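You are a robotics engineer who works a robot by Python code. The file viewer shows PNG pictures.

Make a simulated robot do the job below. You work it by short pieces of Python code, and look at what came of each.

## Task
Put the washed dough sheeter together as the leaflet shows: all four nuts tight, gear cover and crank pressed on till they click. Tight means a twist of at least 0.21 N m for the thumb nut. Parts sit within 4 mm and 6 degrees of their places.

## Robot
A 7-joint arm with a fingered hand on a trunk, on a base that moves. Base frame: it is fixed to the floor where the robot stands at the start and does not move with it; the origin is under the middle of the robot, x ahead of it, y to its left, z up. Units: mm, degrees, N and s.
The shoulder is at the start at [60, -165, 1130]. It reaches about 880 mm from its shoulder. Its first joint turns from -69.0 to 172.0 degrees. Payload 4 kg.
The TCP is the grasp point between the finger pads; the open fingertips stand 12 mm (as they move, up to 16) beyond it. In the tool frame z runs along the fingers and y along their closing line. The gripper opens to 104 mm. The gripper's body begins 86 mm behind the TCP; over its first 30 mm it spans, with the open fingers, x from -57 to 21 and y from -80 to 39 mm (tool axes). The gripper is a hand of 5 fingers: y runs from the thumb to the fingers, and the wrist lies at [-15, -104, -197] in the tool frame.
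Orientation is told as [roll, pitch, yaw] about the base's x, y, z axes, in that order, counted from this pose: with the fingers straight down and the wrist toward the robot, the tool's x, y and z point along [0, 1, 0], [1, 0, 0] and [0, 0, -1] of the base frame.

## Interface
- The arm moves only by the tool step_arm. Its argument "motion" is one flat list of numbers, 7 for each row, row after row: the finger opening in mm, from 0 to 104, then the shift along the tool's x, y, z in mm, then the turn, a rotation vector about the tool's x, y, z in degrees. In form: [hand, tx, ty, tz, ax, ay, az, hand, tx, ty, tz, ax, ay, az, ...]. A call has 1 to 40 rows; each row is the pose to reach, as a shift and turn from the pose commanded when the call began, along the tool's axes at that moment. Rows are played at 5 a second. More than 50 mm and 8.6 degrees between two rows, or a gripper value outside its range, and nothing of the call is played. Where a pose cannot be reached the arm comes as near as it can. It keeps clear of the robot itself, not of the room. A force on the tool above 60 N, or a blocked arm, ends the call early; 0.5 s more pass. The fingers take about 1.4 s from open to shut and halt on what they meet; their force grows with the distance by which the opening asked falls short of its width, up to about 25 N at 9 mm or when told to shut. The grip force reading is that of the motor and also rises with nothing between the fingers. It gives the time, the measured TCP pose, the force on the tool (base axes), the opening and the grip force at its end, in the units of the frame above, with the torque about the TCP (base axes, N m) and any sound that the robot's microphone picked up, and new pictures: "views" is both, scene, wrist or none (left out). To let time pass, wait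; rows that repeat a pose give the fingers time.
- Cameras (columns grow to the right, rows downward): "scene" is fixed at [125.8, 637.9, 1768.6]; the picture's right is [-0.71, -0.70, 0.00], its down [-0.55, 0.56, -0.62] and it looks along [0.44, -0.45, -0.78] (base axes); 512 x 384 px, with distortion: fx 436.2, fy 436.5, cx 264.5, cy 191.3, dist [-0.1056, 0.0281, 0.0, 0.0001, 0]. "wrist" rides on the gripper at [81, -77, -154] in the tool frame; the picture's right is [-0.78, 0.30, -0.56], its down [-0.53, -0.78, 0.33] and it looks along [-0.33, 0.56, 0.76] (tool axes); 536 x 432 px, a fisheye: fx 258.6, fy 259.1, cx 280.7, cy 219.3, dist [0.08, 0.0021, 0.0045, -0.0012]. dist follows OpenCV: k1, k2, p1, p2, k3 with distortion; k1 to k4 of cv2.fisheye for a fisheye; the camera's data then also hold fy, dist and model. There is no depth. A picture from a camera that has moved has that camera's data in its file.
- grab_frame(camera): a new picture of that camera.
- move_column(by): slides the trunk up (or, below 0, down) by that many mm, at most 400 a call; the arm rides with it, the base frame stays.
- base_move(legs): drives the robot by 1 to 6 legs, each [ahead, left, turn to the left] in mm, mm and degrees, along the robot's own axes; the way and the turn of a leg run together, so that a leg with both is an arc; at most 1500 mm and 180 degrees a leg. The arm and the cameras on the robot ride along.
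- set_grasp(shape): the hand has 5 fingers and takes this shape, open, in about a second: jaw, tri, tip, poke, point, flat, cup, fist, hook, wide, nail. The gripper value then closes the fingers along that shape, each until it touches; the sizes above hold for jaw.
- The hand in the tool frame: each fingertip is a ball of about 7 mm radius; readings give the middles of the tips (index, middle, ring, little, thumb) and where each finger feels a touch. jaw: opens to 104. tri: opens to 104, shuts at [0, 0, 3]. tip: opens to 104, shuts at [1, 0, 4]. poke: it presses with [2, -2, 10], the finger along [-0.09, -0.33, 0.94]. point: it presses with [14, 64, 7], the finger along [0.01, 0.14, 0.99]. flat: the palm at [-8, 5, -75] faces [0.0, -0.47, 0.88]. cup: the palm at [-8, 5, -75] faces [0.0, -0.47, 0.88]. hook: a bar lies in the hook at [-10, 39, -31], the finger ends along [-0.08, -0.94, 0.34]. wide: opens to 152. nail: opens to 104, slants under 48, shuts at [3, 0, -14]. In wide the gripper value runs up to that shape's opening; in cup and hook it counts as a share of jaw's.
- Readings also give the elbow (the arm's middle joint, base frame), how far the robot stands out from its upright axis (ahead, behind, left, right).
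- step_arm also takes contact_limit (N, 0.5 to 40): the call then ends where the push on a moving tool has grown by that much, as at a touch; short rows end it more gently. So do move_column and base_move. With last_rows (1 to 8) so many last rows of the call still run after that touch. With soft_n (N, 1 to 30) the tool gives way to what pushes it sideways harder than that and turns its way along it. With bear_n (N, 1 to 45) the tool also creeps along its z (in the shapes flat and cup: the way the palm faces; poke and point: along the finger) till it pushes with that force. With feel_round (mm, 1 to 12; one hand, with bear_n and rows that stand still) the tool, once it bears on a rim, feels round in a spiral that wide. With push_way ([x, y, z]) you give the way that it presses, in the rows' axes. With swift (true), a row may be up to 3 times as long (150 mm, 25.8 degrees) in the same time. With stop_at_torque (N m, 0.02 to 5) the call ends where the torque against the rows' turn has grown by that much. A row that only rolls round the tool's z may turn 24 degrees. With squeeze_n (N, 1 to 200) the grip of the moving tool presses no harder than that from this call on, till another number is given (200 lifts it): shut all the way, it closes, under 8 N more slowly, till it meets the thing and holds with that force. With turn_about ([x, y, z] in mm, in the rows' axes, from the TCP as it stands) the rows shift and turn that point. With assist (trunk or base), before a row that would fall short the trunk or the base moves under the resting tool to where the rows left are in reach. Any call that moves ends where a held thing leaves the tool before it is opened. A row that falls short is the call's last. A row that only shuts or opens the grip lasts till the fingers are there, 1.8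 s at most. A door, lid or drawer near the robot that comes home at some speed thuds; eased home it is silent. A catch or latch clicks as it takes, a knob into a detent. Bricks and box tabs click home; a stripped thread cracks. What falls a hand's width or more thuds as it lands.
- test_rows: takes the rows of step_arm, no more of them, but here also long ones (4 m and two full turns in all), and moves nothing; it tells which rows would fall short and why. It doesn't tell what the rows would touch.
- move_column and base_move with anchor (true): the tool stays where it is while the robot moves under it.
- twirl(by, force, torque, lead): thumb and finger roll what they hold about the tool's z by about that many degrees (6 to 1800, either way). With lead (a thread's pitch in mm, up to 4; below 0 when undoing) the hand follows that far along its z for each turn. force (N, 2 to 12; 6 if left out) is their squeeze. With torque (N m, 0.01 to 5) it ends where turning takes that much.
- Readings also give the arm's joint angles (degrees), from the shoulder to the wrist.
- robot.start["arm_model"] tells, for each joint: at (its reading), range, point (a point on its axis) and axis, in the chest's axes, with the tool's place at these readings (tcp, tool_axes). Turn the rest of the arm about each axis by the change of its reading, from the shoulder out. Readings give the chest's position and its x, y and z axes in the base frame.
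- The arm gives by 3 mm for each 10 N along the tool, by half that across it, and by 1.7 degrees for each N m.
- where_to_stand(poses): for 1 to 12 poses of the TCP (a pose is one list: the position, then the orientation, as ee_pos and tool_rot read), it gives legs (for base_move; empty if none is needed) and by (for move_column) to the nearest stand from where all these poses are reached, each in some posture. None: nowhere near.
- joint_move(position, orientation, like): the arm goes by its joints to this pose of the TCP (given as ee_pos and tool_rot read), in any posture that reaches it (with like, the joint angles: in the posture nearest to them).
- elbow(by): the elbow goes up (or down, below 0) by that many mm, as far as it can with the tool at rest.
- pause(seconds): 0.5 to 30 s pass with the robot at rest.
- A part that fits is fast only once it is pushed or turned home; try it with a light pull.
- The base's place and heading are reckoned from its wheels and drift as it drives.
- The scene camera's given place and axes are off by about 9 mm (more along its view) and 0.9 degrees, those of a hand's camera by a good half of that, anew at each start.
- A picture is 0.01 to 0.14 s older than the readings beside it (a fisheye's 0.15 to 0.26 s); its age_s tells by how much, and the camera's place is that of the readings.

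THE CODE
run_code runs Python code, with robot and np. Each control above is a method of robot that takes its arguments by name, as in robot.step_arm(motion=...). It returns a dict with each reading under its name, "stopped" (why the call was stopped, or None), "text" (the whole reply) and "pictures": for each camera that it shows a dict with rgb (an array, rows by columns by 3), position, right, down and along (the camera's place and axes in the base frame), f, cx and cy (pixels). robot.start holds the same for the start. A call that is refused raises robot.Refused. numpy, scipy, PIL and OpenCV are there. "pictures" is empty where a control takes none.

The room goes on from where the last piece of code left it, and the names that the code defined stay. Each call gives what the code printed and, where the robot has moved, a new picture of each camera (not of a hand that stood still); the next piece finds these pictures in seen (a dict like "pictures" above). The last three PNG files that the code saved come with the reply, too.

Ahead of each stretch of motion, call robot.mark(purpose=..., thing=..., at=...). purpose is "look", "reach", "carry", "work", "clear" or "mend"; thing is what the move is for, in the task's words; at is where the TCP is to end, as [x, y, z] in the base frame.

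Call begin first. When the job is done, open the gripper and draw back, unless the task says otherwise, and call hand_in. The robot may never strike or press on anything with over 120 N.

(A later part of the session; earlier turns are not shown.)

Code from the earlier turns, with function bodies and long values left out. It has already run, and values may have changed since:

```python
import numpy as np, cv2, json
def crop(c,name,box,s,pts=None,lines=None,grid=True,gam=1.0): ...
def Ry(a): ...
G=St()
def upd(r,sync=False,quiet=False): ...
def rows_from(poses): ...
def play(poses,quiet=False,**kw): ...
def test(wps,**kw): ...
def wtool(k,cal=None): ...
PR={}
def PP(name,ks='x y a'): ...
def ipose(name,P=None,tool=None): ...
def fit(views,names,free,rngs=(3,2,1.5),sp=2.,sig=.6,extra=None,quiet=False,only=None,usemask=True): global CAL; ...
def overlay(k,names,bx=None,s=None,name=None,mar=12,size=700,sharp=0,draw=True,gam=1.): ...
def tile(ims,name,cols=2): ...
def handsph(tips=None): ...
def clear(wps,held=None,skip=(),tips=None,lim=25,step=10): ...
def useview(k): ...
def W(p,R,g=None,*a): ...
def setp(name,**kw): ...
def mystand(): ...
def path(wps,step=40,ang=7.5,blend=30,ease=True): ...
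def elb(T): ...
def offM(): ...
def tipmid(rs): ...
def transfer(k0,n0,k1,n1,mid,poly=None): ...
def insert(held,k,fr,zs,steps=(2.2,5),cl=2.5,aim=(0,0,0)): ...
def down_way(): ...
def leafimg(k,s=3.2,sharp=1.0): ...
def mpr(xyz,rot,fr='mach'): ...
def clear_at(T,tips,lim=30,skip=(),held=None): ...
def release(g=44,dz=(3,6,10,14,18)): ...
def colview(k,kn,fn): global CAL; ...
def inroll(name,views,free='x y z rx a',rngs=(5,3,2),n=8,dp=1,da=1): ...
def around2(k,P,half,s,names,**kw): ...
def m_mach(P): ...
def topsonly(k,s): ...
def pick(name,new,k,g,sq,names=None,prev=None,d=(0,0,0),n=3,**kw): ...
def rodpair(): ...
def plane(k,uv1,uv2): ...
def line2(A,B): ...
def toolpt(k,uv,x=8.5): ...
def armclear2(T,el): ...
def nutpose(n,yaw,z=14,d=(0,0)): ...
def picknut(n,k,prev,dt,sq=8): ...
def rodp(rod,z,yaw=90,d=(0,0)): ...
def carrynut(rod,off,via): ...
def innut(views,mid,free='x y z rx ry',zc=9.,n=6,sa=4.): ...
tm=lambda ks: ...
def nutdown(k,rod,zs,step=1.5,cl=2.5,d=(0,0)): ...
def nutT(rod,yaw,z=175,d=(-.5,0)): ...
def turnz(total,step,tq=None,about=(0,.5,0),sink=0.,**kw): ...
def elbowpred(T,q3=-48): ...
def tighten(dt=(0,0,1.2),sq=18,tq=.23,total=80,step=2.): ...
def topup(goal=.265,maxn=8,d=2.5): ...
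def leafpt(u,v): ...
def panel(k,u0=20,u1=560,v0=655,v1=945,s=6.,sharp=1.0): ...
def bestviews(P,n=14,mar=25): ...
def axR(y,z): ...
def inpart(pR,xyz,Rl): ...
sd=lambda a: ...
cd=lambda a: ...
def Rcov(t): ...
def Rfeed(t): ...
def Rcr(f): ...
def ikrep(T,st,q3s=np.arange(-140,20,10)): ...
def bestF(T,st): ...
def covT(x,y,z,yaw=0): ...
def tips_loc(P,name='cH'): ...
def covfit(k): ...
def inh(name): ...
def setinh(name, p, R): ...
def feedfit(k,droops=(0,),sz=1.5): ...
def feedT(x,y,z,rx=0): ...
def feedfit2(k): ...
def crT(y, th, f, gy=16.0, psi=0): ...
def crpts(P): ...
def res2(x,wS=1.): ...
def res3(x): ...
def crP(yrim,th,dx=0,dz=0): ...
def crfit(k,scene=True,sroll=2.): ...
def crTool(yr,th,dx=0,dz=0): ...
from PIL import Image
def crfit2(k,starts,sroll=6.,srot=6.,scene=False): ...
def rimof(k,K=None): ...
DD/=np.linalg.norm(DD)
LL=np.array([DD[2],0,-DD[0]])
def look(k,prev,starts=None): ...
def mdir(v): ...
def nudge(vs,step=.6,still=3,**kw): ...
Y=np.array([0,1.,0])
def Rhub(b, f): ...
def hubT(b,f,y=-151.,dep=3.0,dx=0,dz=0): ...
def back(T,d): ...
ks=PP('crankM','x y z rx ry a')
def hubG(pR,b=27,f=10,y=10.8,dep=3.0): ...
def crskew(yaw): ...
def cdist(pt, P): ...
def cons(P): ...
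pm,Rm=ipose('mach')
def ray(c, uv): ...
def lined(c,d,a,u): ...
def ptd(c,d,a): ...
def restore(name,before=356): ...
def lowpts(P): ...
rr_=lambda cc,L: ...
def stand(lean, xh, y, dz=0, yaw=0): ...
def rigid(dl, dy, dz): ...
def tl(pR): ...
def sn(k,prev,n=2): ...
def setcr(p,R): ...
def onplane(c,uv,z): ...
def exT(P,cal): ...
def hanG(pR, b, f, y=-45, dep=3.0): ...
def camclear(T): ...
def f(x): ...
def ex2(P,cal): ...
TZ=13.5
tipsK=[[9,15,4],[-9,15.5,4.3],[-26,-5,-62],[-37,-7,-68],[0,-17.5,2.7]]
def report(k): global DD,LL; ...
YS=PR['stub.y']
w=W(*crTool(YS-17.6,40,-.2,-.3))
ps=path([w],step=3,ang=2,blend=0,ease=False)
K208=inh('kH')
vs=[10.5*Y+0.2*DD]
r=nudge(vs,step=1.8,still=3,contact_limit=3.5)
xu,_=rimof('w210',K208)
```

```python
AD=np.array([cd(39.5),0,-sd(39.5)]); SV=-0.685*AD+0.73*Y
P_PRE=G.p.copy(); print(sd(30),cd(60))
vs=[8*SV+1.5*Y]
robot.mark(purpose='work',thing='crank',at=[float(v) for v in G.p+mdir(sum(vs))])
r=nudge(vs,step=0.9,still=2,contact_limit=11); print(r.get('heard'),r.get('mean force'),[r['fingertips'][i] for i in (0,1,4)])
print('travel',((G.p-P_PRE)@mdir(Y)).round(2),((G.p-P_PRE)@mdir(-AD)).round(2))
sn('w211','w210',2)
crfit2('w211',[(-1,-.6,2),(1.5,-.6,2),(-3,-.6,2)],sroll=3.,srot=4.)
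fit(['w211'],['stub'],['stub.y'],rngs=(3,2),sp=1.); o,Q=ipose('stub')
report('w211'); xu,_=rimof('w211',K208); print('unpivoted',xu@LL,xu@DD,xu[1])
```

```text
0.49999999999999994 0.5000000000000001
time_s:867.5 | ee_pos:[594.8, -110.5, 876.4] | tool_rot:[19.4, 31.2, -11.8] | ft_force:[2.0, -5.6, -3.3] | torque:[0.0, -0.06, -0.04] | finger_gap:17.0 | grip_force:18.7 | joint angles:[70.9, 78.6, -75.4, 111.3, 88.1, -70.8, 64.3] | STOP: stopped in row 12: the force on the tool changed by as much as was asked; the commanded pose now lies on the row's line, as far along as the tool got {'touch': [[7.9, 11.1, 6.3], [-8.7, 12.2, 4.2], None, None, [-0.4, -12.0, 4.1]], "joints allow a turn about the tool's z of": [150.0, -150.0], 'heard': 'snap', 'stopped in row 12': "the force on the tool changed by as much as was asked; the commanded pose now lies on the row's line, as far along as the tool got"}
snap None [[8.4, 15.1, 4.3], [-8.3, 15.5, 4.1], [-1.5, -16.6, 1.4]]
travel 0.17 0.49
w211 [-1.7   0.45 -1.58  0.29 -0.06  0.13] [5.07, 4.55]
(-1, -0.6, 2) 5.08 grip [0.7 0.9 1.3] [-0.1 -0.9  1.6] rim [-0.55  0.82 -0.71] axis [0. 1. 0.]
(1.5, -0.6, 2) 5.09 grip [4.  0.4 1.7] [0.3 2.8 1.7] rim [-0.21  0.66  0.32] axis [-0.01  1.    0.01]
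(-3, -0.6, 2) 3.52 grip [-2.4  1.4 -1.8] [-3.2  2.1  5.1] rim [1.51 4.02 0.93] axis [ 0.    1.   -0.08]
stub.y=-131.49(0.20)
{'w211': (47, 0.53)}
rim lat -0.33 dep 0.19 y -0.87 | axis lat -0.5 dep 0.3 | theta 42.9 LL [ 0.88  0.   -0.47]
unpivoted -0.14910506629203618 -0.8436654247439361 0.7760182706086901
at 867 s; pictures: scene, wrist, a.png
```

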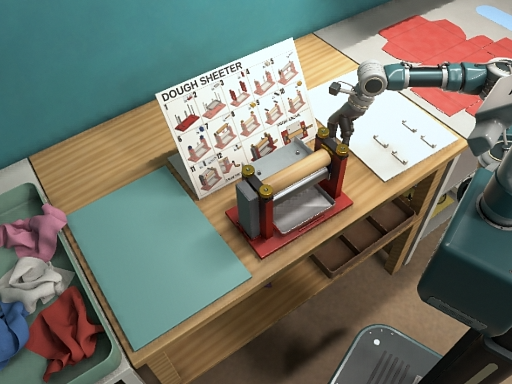

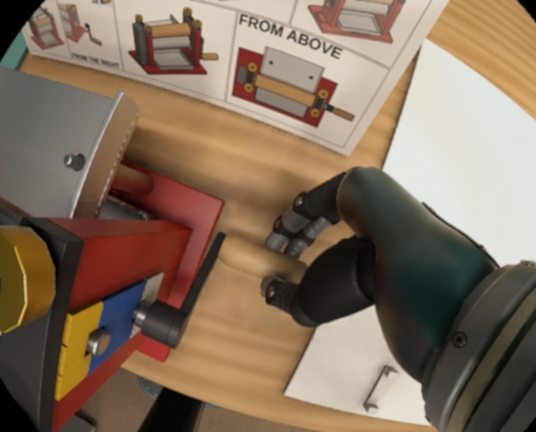

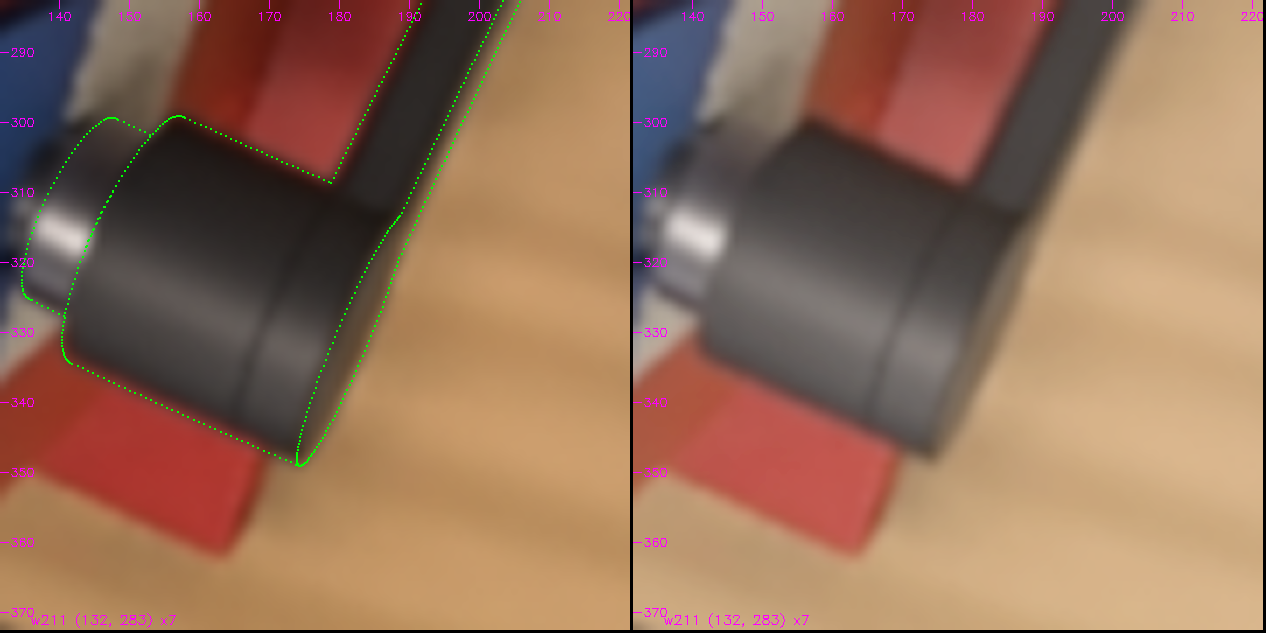

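```python
print({k:round(PR[k],1) for k in ('Rl','Rr','c0','c1','se','g0','g1')},[round(PR[a],1) for a in PP('frR','x y z')],[round(PR[a],1) for a in PP('frL','x y z')])
AD=np.array([cd(41),0,-sd(41)]); P_H=G.p.copy()
vs=[-2.0*Y+1.6*AD,-3.0*Y+0.3*AD]
robot.mark(purpose='work',thing='crank',at=[float(v) for v in G.p+mdir(sum(vs))])
r=nudge(vs,step=1.0,still=4); print(r.get('heard'),np.array(r.get('mean force'))@Q,[r['fingertips'][i] for i in (0,1,4)])
def chk(k,prev):
    global o,Q
    sn(k,prev,2); crfit2(k,[(-.5,-.6,2),(-2,-.6,2)],sroll=3.,srot=4.)
    p,R=ipose('kH',PR,wtool(k)); y=((p+R@[0,PR['Khl'],0]-pm)@Rm)[1]; print('rim machine y',round(y,2))
    PR['stub.y']=float(y+.7); G.views[k]['inst']=list(G.views[k]['inst']); fit([k],['stub'],['stub.y'],rngs=(3,2),sp=1.); o,Q=ipose('stub'); report(k)
chk('w212','w211')
```

```text
{'Rl': 92.9, 'Rr': 22.1, 'c0': -129.1, 'c1': -134.3, 'se': -149.2, 'g0': 128.5, 'g1': 139.2} [1.4, -110.1, 0.0] [0.3, 110.9, 0.0]
time_s:869.7 | ee_pos:[595.1, -112.1, 876.2] | tool_rot:[19.9, 31.3, -11.4] | ft_force:[0.9, 3.5, -1.3] | torque:[0.03, -0.05, -0.03] | finger_gap:16.8 | grip_force:19.0 | joint angles:[70.6, 79.1, -75.3, 110.8, 88.8, -70.2, 63.2]   {'mean force': [1.05, 2.85, -1.7], 'touch': [[9.0, 9.7, 6.6], [-9.3, 11.2, 4.9], None, None, [-0.8, -12.3, 3.7]], "joints allow a turn about the tool's z of": [150.0, -150.0]}
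None [ 0.48  3.   -1.7 ] [[8.9, 13.7, 4.1], [-8.3, 15.5, 4.1], [-0.1, -16.7, 2.8]]
w212 [-1.87 -0.43 -1.71  0.3   0.1   0.11] [5.06, 4.41]
(-0.5, -0.6, 2) 4.89 grip [ 0.7 -0.3  0.5] [-0.7 -1.2  1.8] rim [-0.5  -1.54 -0.24] axis [0.01 1.   0.  ]
(-2, -0.6, 2) 4.89 grip [ 0.7 -0.3  0.5] [-0.7 -1.2  1.7] rim [-0.49 -1.54 -0.22] axis [0.01 1.   0.  ]
rim machine y -133.03
stub.y=-132.06(0.15)
{'w212': (72, 0.43)}
rim lat -0.33 dep -0.43 y -0.98 | axis lat 0.3 dep 0.3 | theta 39.2 LL [ 0.88  0.   -0.47]
at 870 s; pictures: scene, wrist, a.png
```

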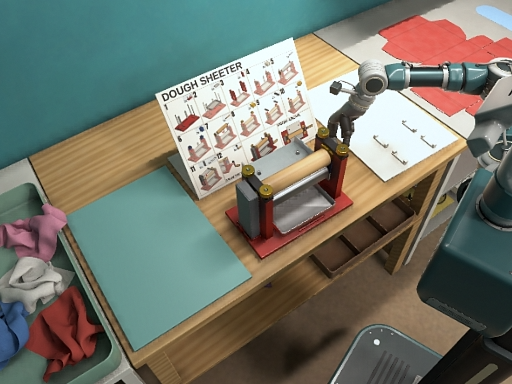

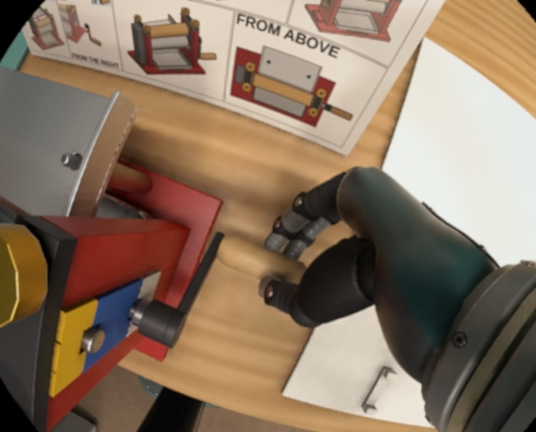

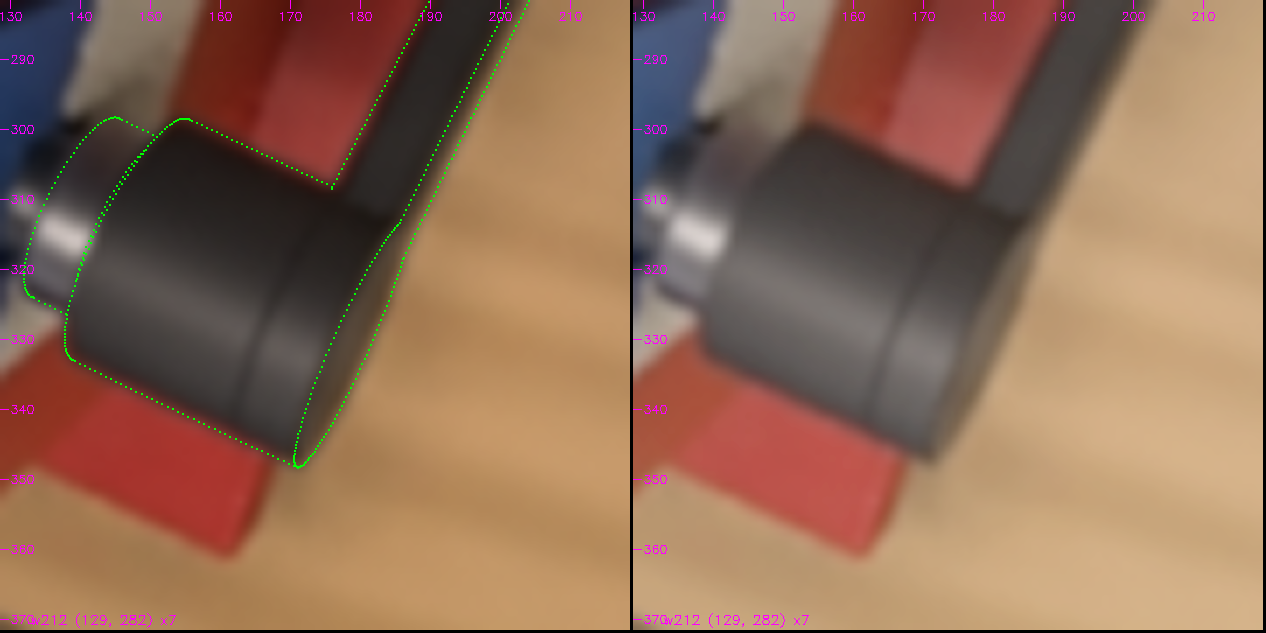

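```python
useview('w212')
tp,tR=wtool('w212'); pc,Rc=ipose('kH',PR,(tp,tR))
AXP=pm+Rm@[PR['stub.x']-.3,0,PR['stub.z']]
hp=tp+tR@[0,-1,4.2]     # handle centre in the pinch
v=(hp-AXP)@Rm; TH0=np.degrees(np.arctan2(-v[2],v[0])); print('handle',v,np.hypot(v[0],v[2]),TH0)
def arcT(th,dk=0,dy=0,dr=0):
    Rr=Rm@Ry(th-TH0)@Rm.T; rad=Rm@[cd(th),0,-sd(th)]
    h=AXP+Rr@(hp-AXP)+Rm@[0,dy,0]+dr*rad; R=Rm@Ry(th-TH0-dk)@Rm.T@tR
    return h-R@[0,-1,4.2],R
print(W(*arcT(TH0))[0]-G.p)
A=[W(*arcT(t,0,dy,-.4)) for t,dy in [(45,0),(50,0),(55,-.2),(60,-.3)]]
B=[W(*arcT(t,k,-.3,-.4)) for t,k in [(65,12),(70,22),(75,32),(80,40),(85,47),(90,53)]]
test(A+B)
hs=handsph(tipsK)
for t,k in [(60,0),(65,12),(70,22),(80,40),(90,53)]:
    T=arcT(t,k); print(t,k,{n:round(float(((T[0]+s[:,:3]@T[1].T)[:,2]-s[:,3]).min()-pm[2]+TZ),1) for n,s in hs.items() if n in('fing','thumb')},round(bestF(T,mystand())[0]))
clear(A+B,tips=tipsK,skip=('kH',),lim=25,step=5)
```

```text
offset [-2.59  3.37 -0.75] [0.72 0.11 0.31]
handle [  53.25 -200.27  -43.29] 68.62621959375052 39.1115305071303
[0. 0. 0.]
every row is in reach
fingertips at the last pose, as now bent (base frame): [[556.0, -98.0, 844.0], [552.0, -114.0, 837.0], [555.0, -154.0, 899.0], [551.0, -167.0, 901.0], [527.0, -101.0, 857.0]]
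60 0 {'fing': 13.0, 'thumb': 41.4} 39
65 12 {'fing': 11.2, 'thumb': 37.4} 40
70 22 {'fing': 9.8, 'thumb': 34.2} 34
80 40 {'fing': 8.3, 'thumb': 29.3} 26
90 53 {'fing': 7.9, 'thumb': 27.6} 21
clearance {}
at 870 s; pictures: scene, wrist
```

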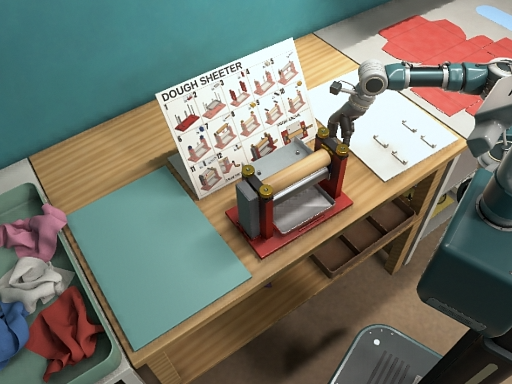

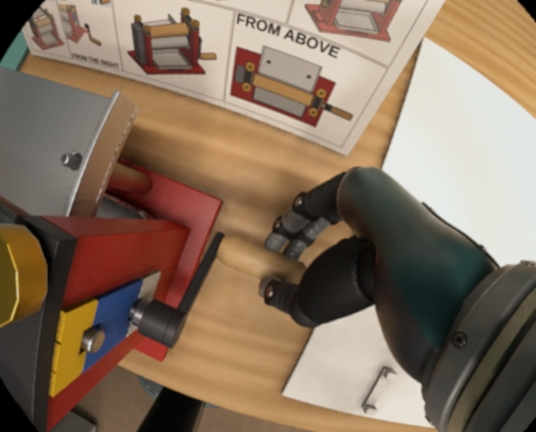

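```python
A=[W(*arcT(t,0,dy,dr)) for t,dy,dr in [(45,0,.3),(50,0,.4),(55,-.1,.4),(60,-.2,.4)]]
robot.mark(purpose='work',thing='crank',at=[float(v) for v in A[-1][0]])
ps=path(A,step=5,ang=4,blend=0,ease=False)
r=play(ps+[ps[-1]]*2,contact_limit=7); print(r.get('heard'),np.array(r.get('mean force',[0,0,0]))@Q,[r['fingertips'][i] for i in (0,1,4)])
chk('w213','w212')
```

```text
time_s:871.5 | ee_pos:[578.7, -110.6, 858.4] | tool_rot:[19.7, 51.9, -11.8] | ft_force:[0.4, 0.1, -2.0] | torque:[0.01, 0.0, -0.01] | finger_gap:16.8 | grip_force:19.2 | joint angles:[68.9, 71.9, -76.0, 97.1, 103.0, -82.6, 58.1]   {'mean force': [0.71, 1.1, -1.07], 'touch': [[7.8, 9.6, 4.9], [-9.3, 10.5, 4.1], None, None, [-0.5, -12.1, 3.6]], "joints allow a turn about the tool's z of": [100.0, -130.0]}
None [ 0.48  1.22 -1.07] [[8.9, 13.7, 4.1], [-8.3, 15.5, 4.1], [-0.1, -16.7, 2.8]]
w213 [-3.22 -0.23 -1.5   0.28  0.07  0.06] [4.96, 3.09]
(-0.5, -0.6, 2) 5.08 grip [ 1.3 -0.2  0.3] [-0.8 -0.8  1.8] rim [-0.42 -2.42 -0.76] axis [ 0.01  1.   -0.  ]
(-2, -0.6, 2) 5.08 grip [ 1.3 -0.2  0.3] [-0.8 -0.7  1.8] rim [-0.4  -2.43 -0.74] axis [ 0.01  1.   -0.  ]
rim machine y -134.48
stub.y=-133.80(0.19)
{'w213': (64, 0.46)}
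rim lat 0.30 dep -0.82 y -0.68 | axis lat 0.6 dep 0.3 | theta 60.2 LL [ 0.66  0.   -0.76]
at 872 s; pictures: scene, wrist, a.png
```

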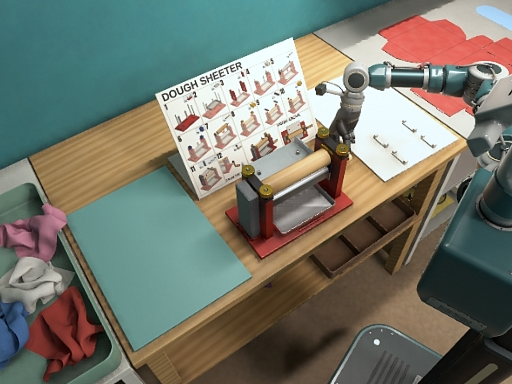

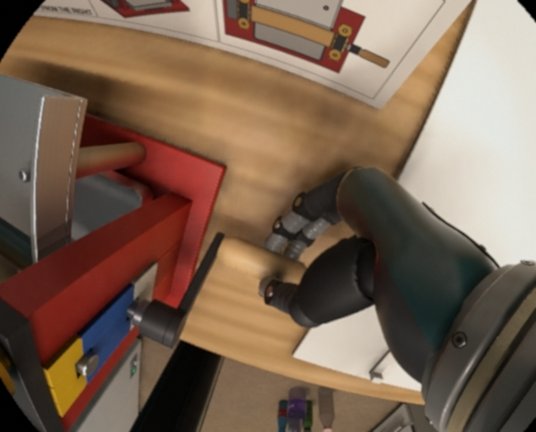

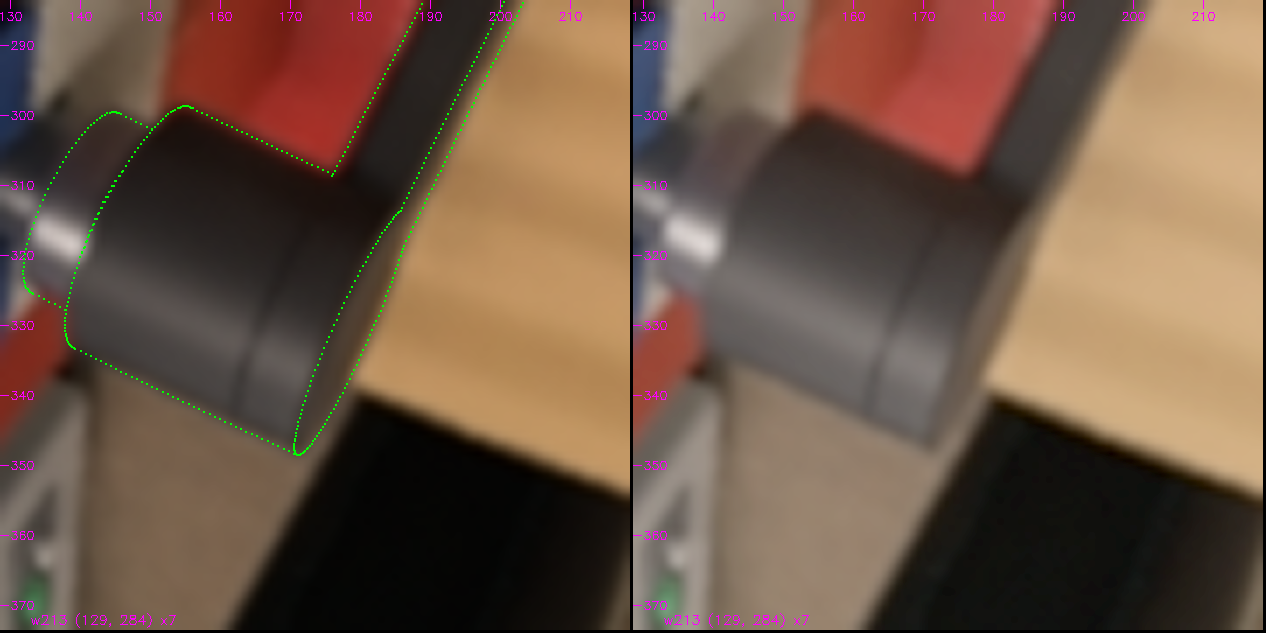

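```python
B=[W(*arcT(t,k,dy,.7)) for t,k,dy in [(65,12,.2),(70,22,.4),(75,32,.4),(80,40,.4),(85,47,.4),(90,53,.4)]]
robot.mark(purpose='work',thing='crank',at=[float(v) for v in B[-1][0]])
ps=[(G.p.copy(),G.R.copy(),9)]*2+path(B,step=4.5,ang=5,blend=0,ease=False)
r=play(ps+[ps[-1]]*2,contact_limit=7,squeeze_n=2.5); print(r.get('heard'),np.array(r.get('mean force',[0,0,0]))@Q,[r['fingertips'][i] for i in (0,1,4)])
G.scene=[n for n in G.scene if n!='kH']+['crankM']
sn('w214','w213',3)
setp('crankM',x=0.1,y=-156.3,z=80.6,rx=0.,ry=0.,a=0.)
fit(['w214'],['crankM'],ks,rngs=(5,3,2,1.5),extra=lambda P,cal:[(P['crankM.x']-.1)/1,(P['crankM.z']-80.6)/.7,P['crankM.rx']/1.,P['crankM.a']/1.],sp=1.)
tile([overlay('w214',['crankM'],s=6,gam=.7,mar=30),overlay('w214',['crankM'],s=6,gam=.7,mar=30,draw=False)],'a.png',1)
```

```text
time_s:874.3 | ee_pos:[543.6, -104.7, 852.5] | tool_rot:[19.6, 29.1, -11.6] | ft_force:[1.0, -0.5, 1.6] | torque:[-0.01, 0.05, 0.0] | finger_gap:18.5 | grip_force:2.6 | joint angles:[65.0, 85.1, -76.2, 122.6, 82.0, -63.7, 70.1]   {'mean force': [0.8, 0.5, 2.73], 'touch': [[8.9, 9.6, 4.6], [-9.0, 10.1, 4.1], None, None, [0.3, -13.3, 3.6]], "joints allow a turn about the tool's z of": [120.0, -210.0]}
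None [0.69 0.65 2.73] [[8.9, 13.7, 4.1], [-8.3, 15.5, 4.1], [1.0, -18.6, 3.3]]
w214 [-2.6   0.34 -1.92  0.27  0.12  0.22] [4.95, 3.81, 3.45]
crankM.x=1.78(0.11) crankM.y=-156.28(0.12) crankM.z=79.75(0.37) crankM.rx=0.25(0.25) crankM.ry=2.71(0.15) crankM.a=-0.36(0.28)
{'w214': (593, 0.29)}
at 874 s; pictures: scene, wrist, a.png
```

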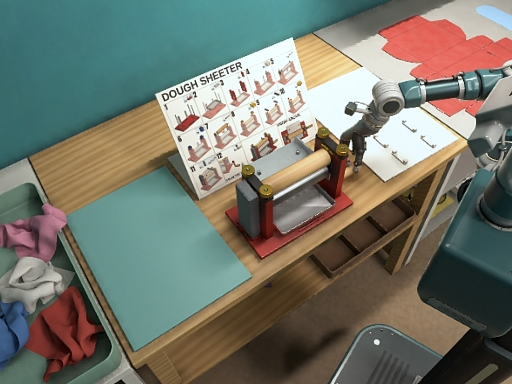

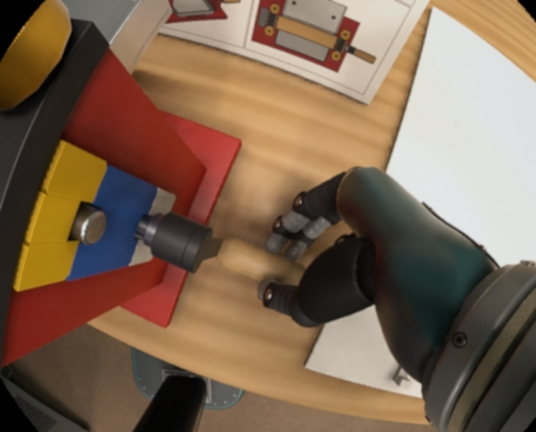

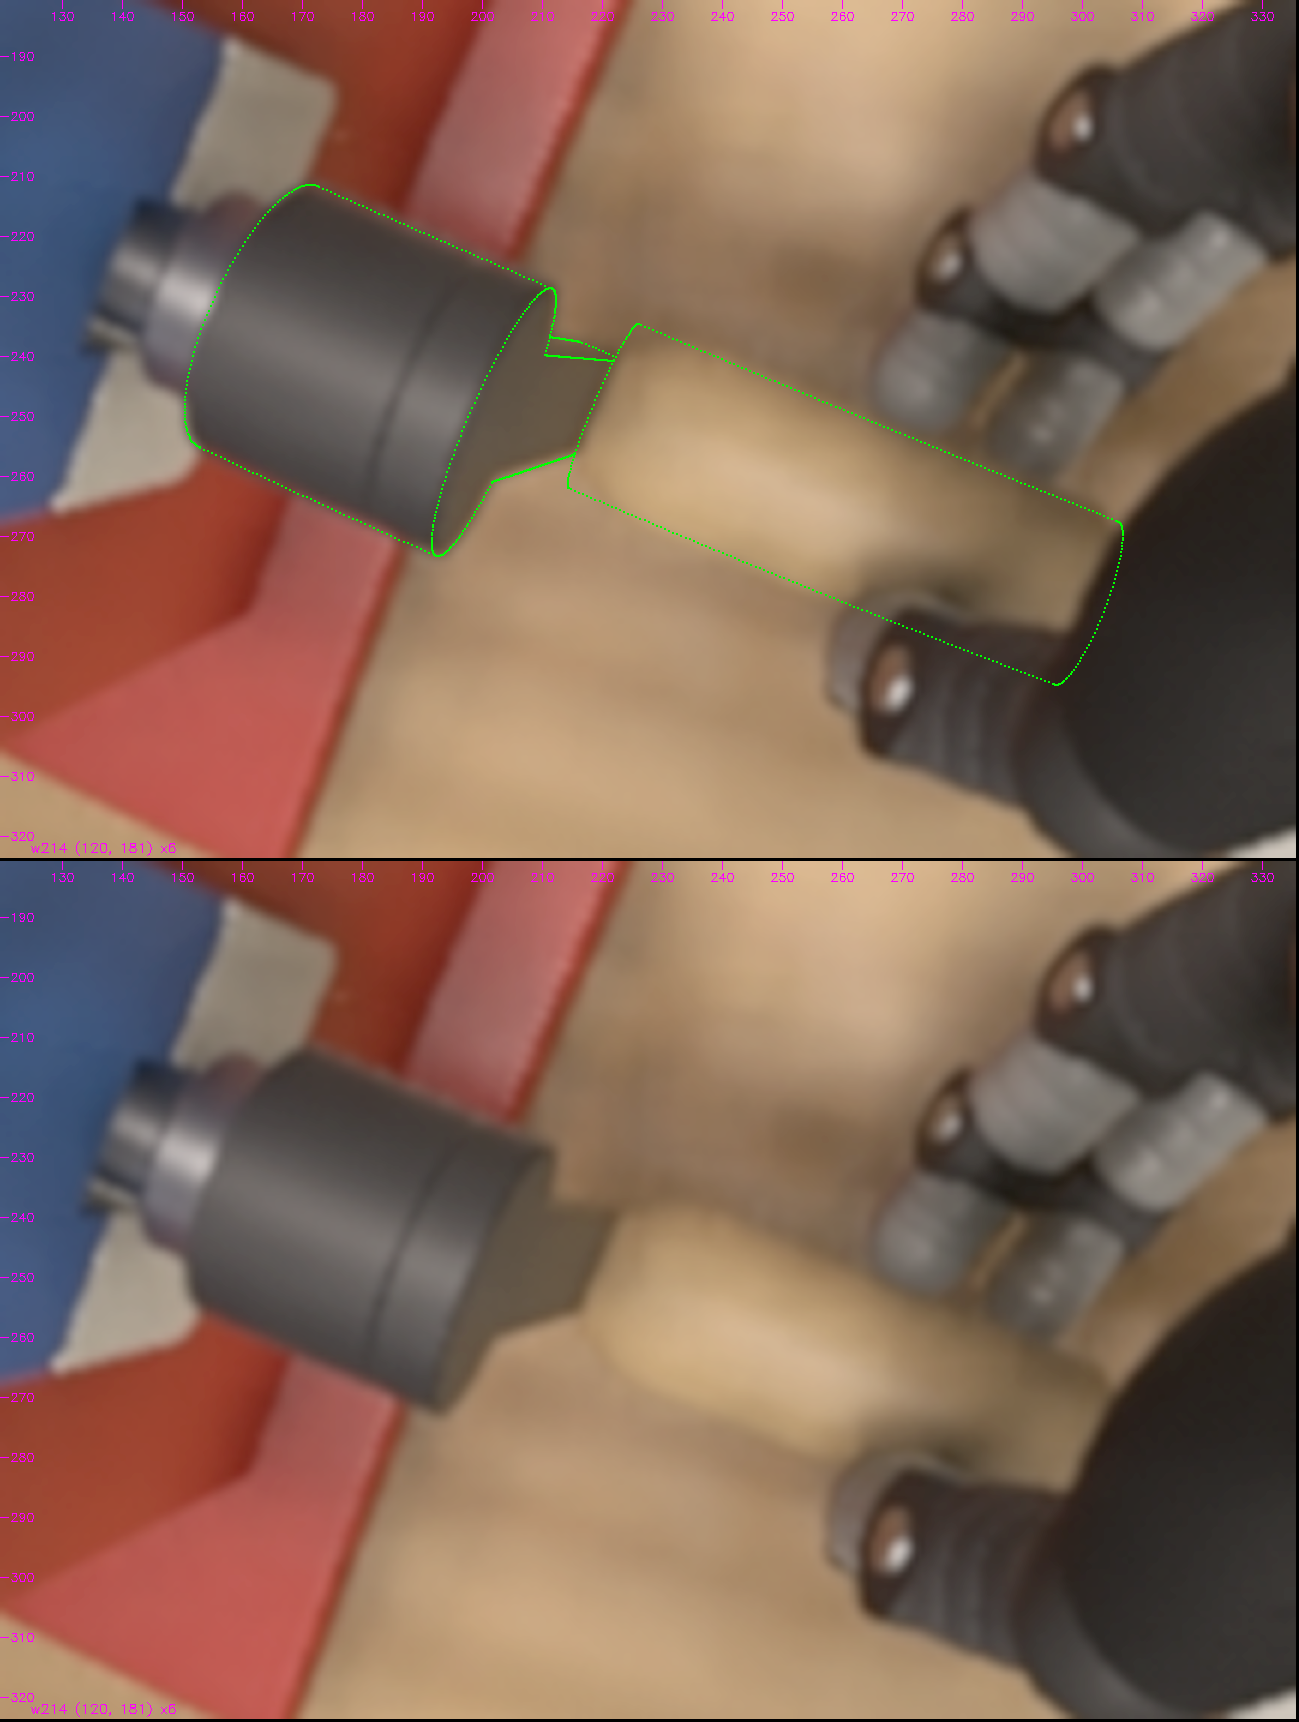

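```python
useview('w214')
p0,Rn=G.p.copy(),G.R.copy()
w1=(p0+Rn@[0,-3,-30],Rn,36,12)
w2=(p0+mdir([10,-45,110]),Rn,80,30)
w3=(p0+mdir([0,-60,215]),Rn,104,40)
clear([w1],tips=[[8.5,25,4],[-9,25,4],[-26,-5,-62],[-37,-7,-68],[0,-25,3]],lim=20,step=5)
sp=G.p.copy(); G.p=w1[0]; clear([w2,w3],tips=[[8.5,58,4],[-9,58,4],[-26,-5,-62],[-37,-7,-68],[0,-58,3]],lim=40,step=8); G.p=sp
first=[(p0+[0,0,1.2],Rn,36),(p0+[0,0,2.5],Rn,36)]
sg=G.grip; G.p,G.grip=first[-1][0],36; ps=first+path([w1,w2,w3],step=40,blend=20,ease=True); G.p,G.grip=sp,sg
tt=robot.test_rows(motion=rows_from(ps))['text']; print(len(ps),tt,[g for _,_,g in ps])
```

```text
offset [-1.88  1.9   0.58] [0.4  0.08 0.24]
clearance {'crankM/fing': (12.1, '1/3'), 'crankM/thumb': (7.9, '1/3')}
clearance {}
12 every row is in reach
fingertips at the last pose, as now bent (base frame): [[545.0, -157.0, 1057.0], [540.0, -173.0, 1051.0], [540.0, -211.0, 1110.0], [537.0, -223.0, 1112.0], [514.0, -160.0, 1071.0]] [36, 36, np.float64(36.0), np.float64(36.0), np.float64(36.0), 80, 80, 80, 104, 104, 104, np.float64(104.0)]
at 874 s; pictures: scene, wrist
```

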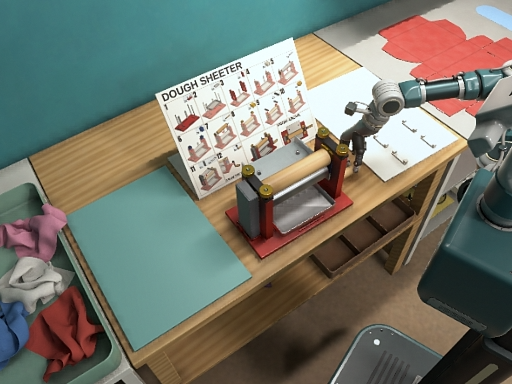

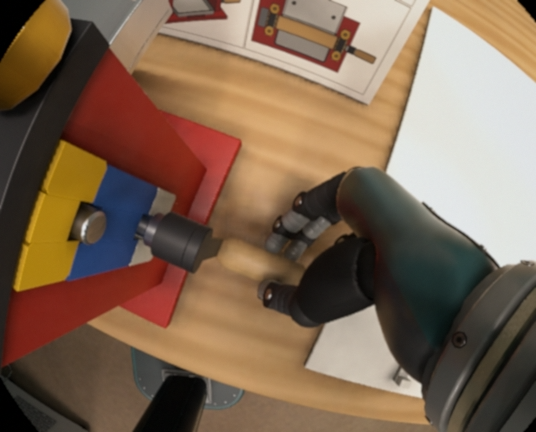

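```python
ps=[(p,R,(36 if i<6 else 104)) for i,(p,R,g) in enumerate(ps)]
robot.mark(purpose='clear',thing='crank',at=[float(v) for v in w3[0]])
r=play(ps+[ps[-1]]); print(r.get('heard'))
sn('w215','w214',3)
fit(['w215'],['crankM'],ks,rngs=(3,2,1.5),extra=lambda P,cal:[(P['crankM.x']-.1)/1,(P['crankM.z']-80.6)/.7,P['crankM.rx']/2.,P['crankM.a']/2.],sp=1.)
Image.fromarray(np.clip(G.views['w215']['rgb'],0,255).astype('uint8')).resize((1340,1080),Image.BICUBIC).save('a.png')
overlay('S:w215',[n for n in G.scene if n not in('gmat','wmat','leaf')],bx=(215,110,375,270),s=7,gam=.8,name='b.png')
crop(G.views['w215']['S'],'c.png',(215,110,375,270),7,gam=.8);
```

```text
time_s:877.1 | ee_pos:[530.7, -163.8, 1065.4] | tool_rot:[19.5, 29.0, -11.5] | ft_force:[0.4, 0.0, 0.7] | torque:[0.0, -0.01, 0.02] | finger_gap:98.1 | grip_force:0.1 | joint angles:[81.5, 88.5, -53.5, 115.3, 104.9, -97.4, 62.6]   {"joints allow a turn about the tool's z of": [30.0, -140.0]}
None
w215 [-2.62 -0.03 -1.42  0.33  0.23  0.02] [5.53, 5.53, 5.53]
crankM.x=0.78(0.31) crankM.y=-156.46(0.34) crankM.z=80.44(0.68) crankM.rx=0.64(0.49) crankM.ry=0.60(0.76) crankM.a=-0.66(1.03)
{'w215': (170, 0.21)}
at 878 s; pictures: scene, wrist, a.png, b.png, c.png
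```

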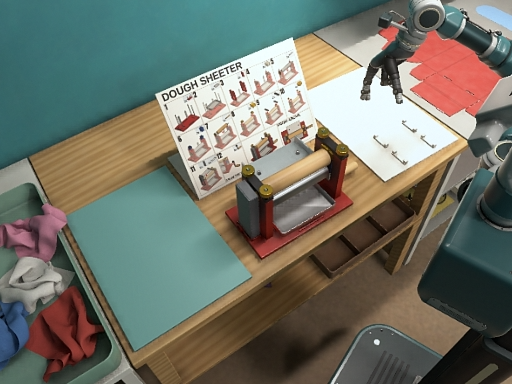

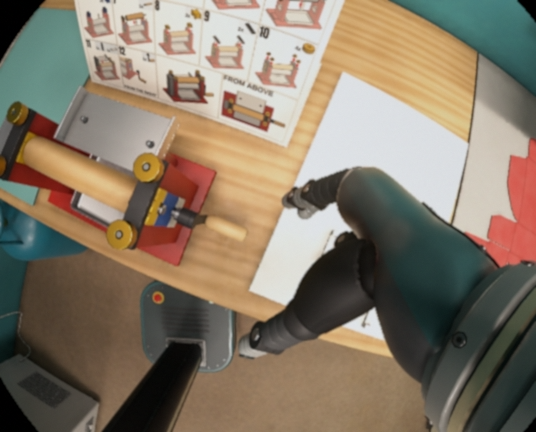

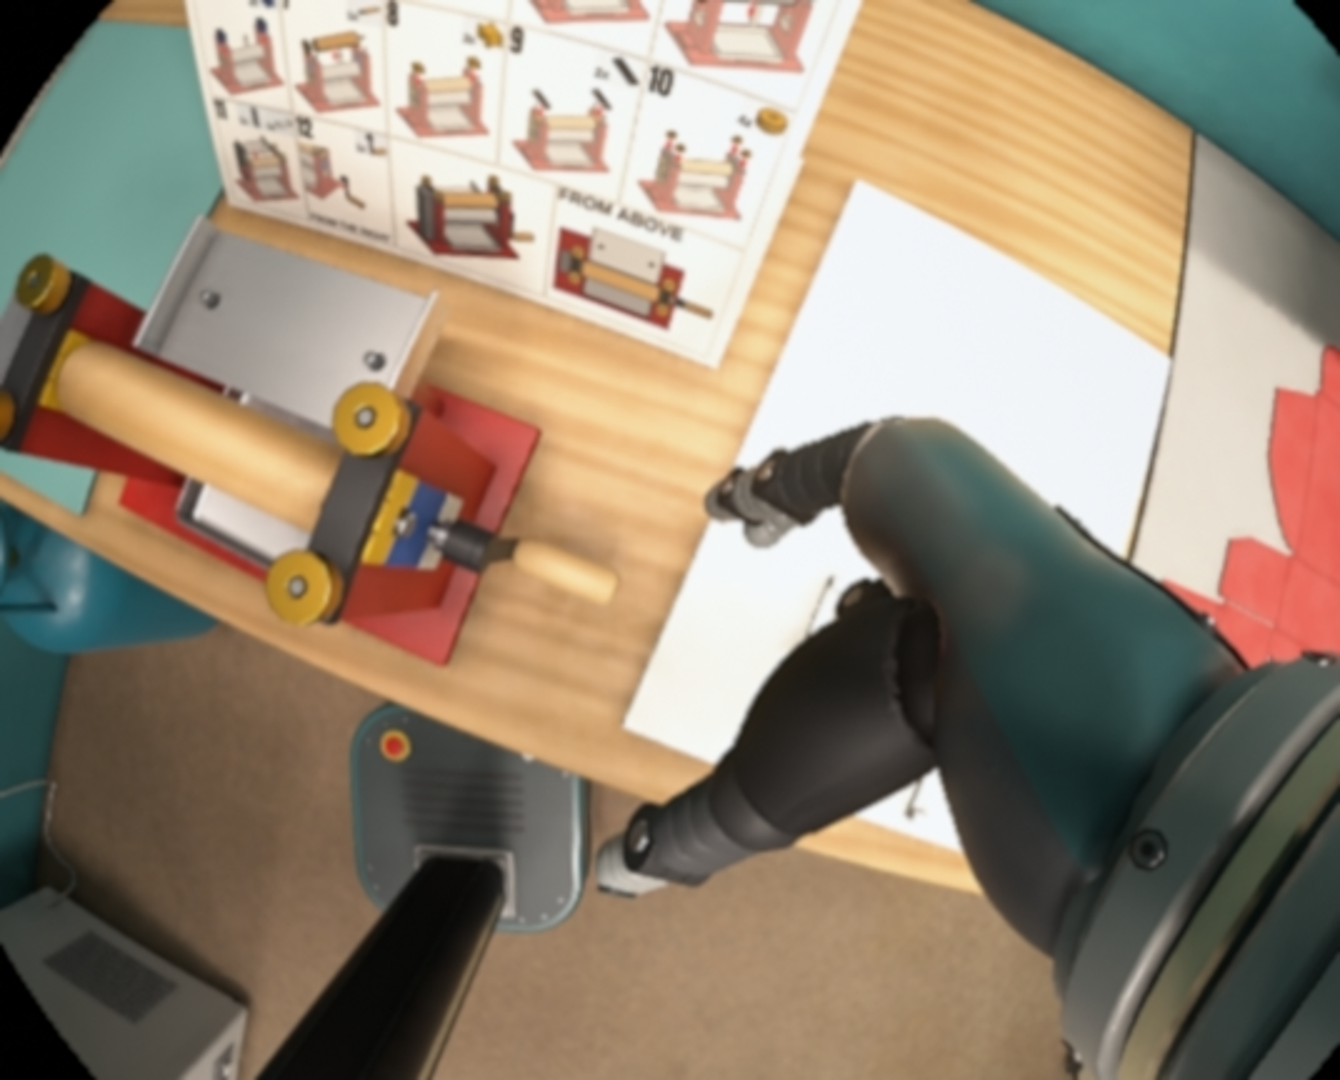

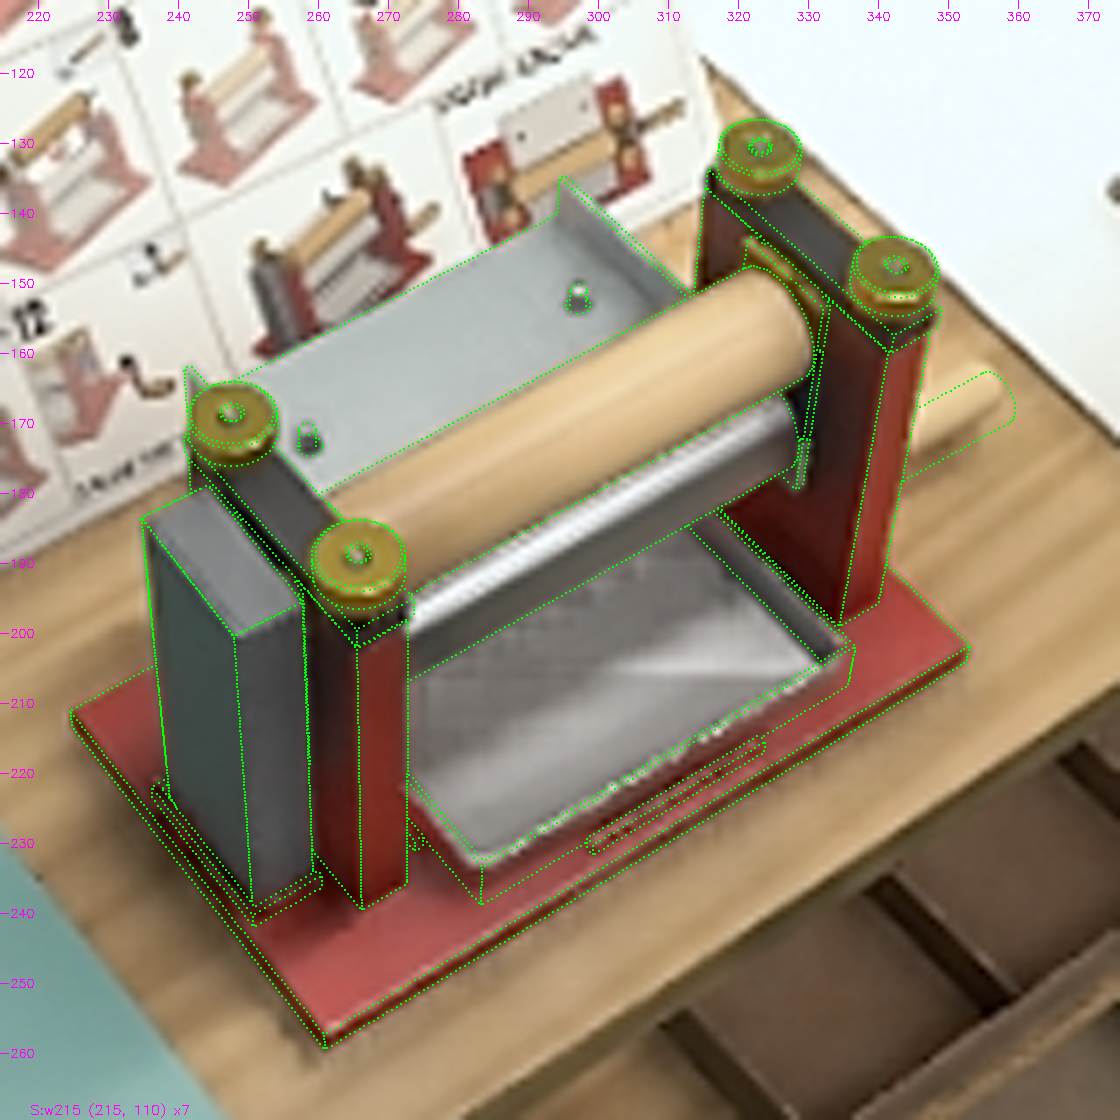

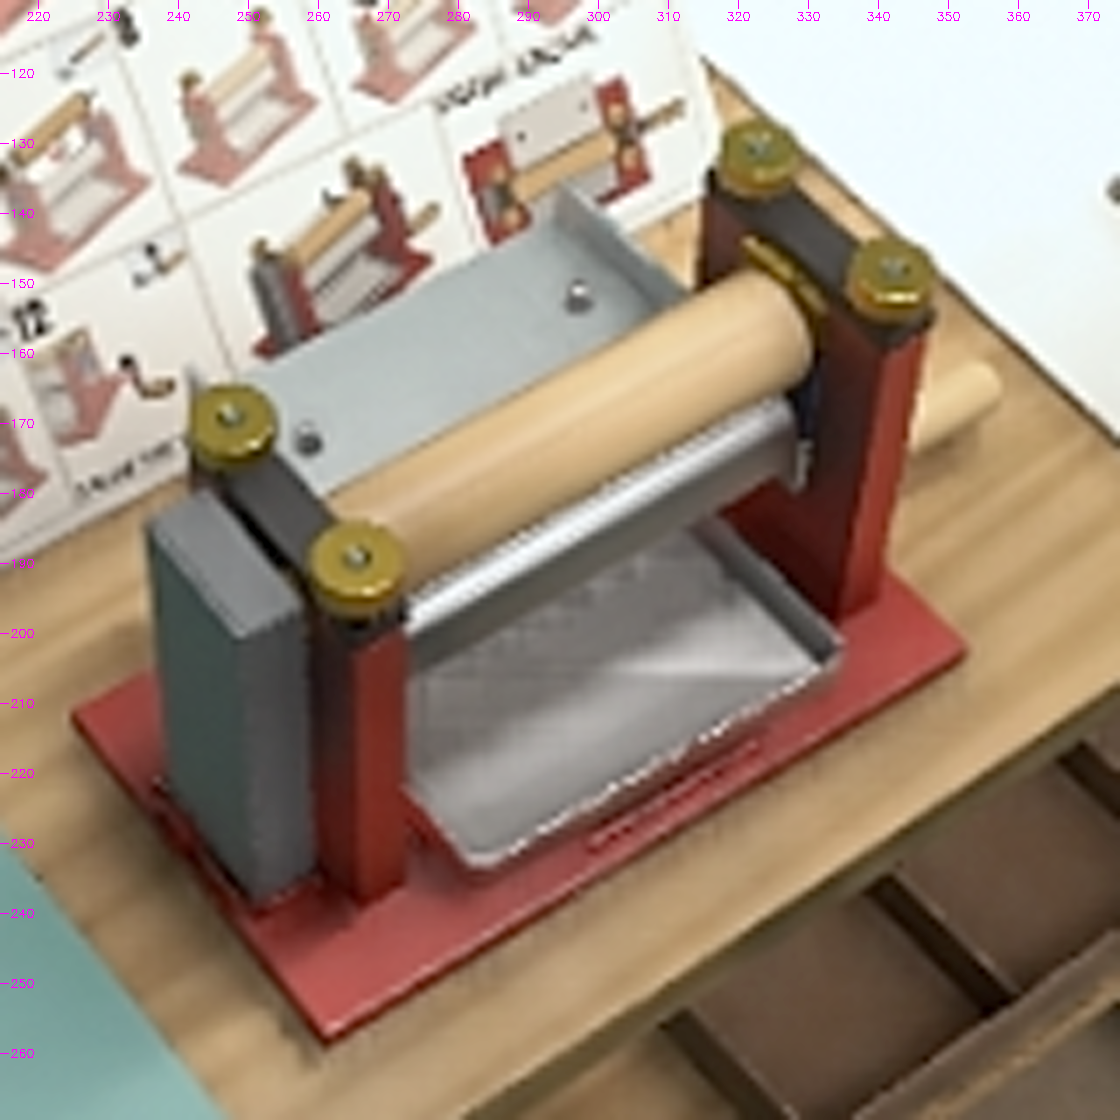

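```python
r=upd(robot.pause(seconds=3)); print(r.get('heard'))
sn('w216','w215',1)
old=dict(PR)
for n,views in (('whR',['w214','w213']),('blR',['w214','w213']),('yeR',['w214','w216']),('woodM',['w216','S:w216']),('feedM',['w216','S:w216']),('coverM',['w216','S:w216']),('trayM',['w216','S:w216']),('crankM',['w216'])):
    kk=PP(n,'x y z'); b=[PR[a] for a in kk]
    try:
        fit(views,[n],kk,rngs=(2.5,1.5),sp=1.,quiet=True,extra=lambda P,cal:[(P[a]-v)/3 for a,v in zip(kk,b)]); print(n,np.round(b,1),'->',np.round([PR[a] for a in kk],1))
    except Exception as e: print(n,'n/a',e)
    PR.update(old)
d=np.abs(G.views['w216']['rgb'].astype(float)/G.views['w216']['rgb'].mean()-G.views['w215']['rgb'].astype(float)/G.views['w215']['rgb'].mean()).mean(2)
print('change in the machine region',d[90:270,0:250].mean().round(3),np.percentile(d[90:270,0:250],99.5).round(3))
overlay('w216',[n for n in G.scene if n not in('gmat','wmat','leaf')],bx=(0,80,260,275),s=5,gam=.8,name='a.png');
```

```text
time_s:882.7 | ee_pos:[531.2, -164.0, 1065.7] | tool_rot:[19.5, 29.1, -11.5] | ft_force:[0.3, -0.4, -0.1] | torque:[-0.02, -0.02, 0.0] | finger_gap:98.1 | grip_force:0.1 | joint angles:[81.5, 88.4, -53.4, 115.2, 104.9, -97.5, 62.5]   {'mean force': [-0.04, -0.08, -0.09]}
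None
w216 [-3.08 -0.7  -1.45  0.34  0.23  0.05] [5.56]
whR [ 0.  0. 55.] -> [-0.1  0.  53.9]
blR [ 0.  0. 82.] -> [-0.1  0.2 82.1]
yeR [  0.    0.  129.3] -> [  0.5  -0.7 130. ]
woodM [  0.7  -0.1 127.8] -> [  0.3   0.5 126.7]
feedM [70.3 -0.5 93.7] -> [70.8 -0.3 93. ]
coverM [ -0.3 139.7   2. ] -> [ -1.4 139.6   1.1]
trayM [-12.   0.   0.] -> [-8.7  1.7 -0.5]
crankM [   0.8 -156.5   80.4] -> [   0.9 -156.    79. ]
change in the machine region 0.013 0.112
at 883 s; pictures: scene, wrist, a.png
```

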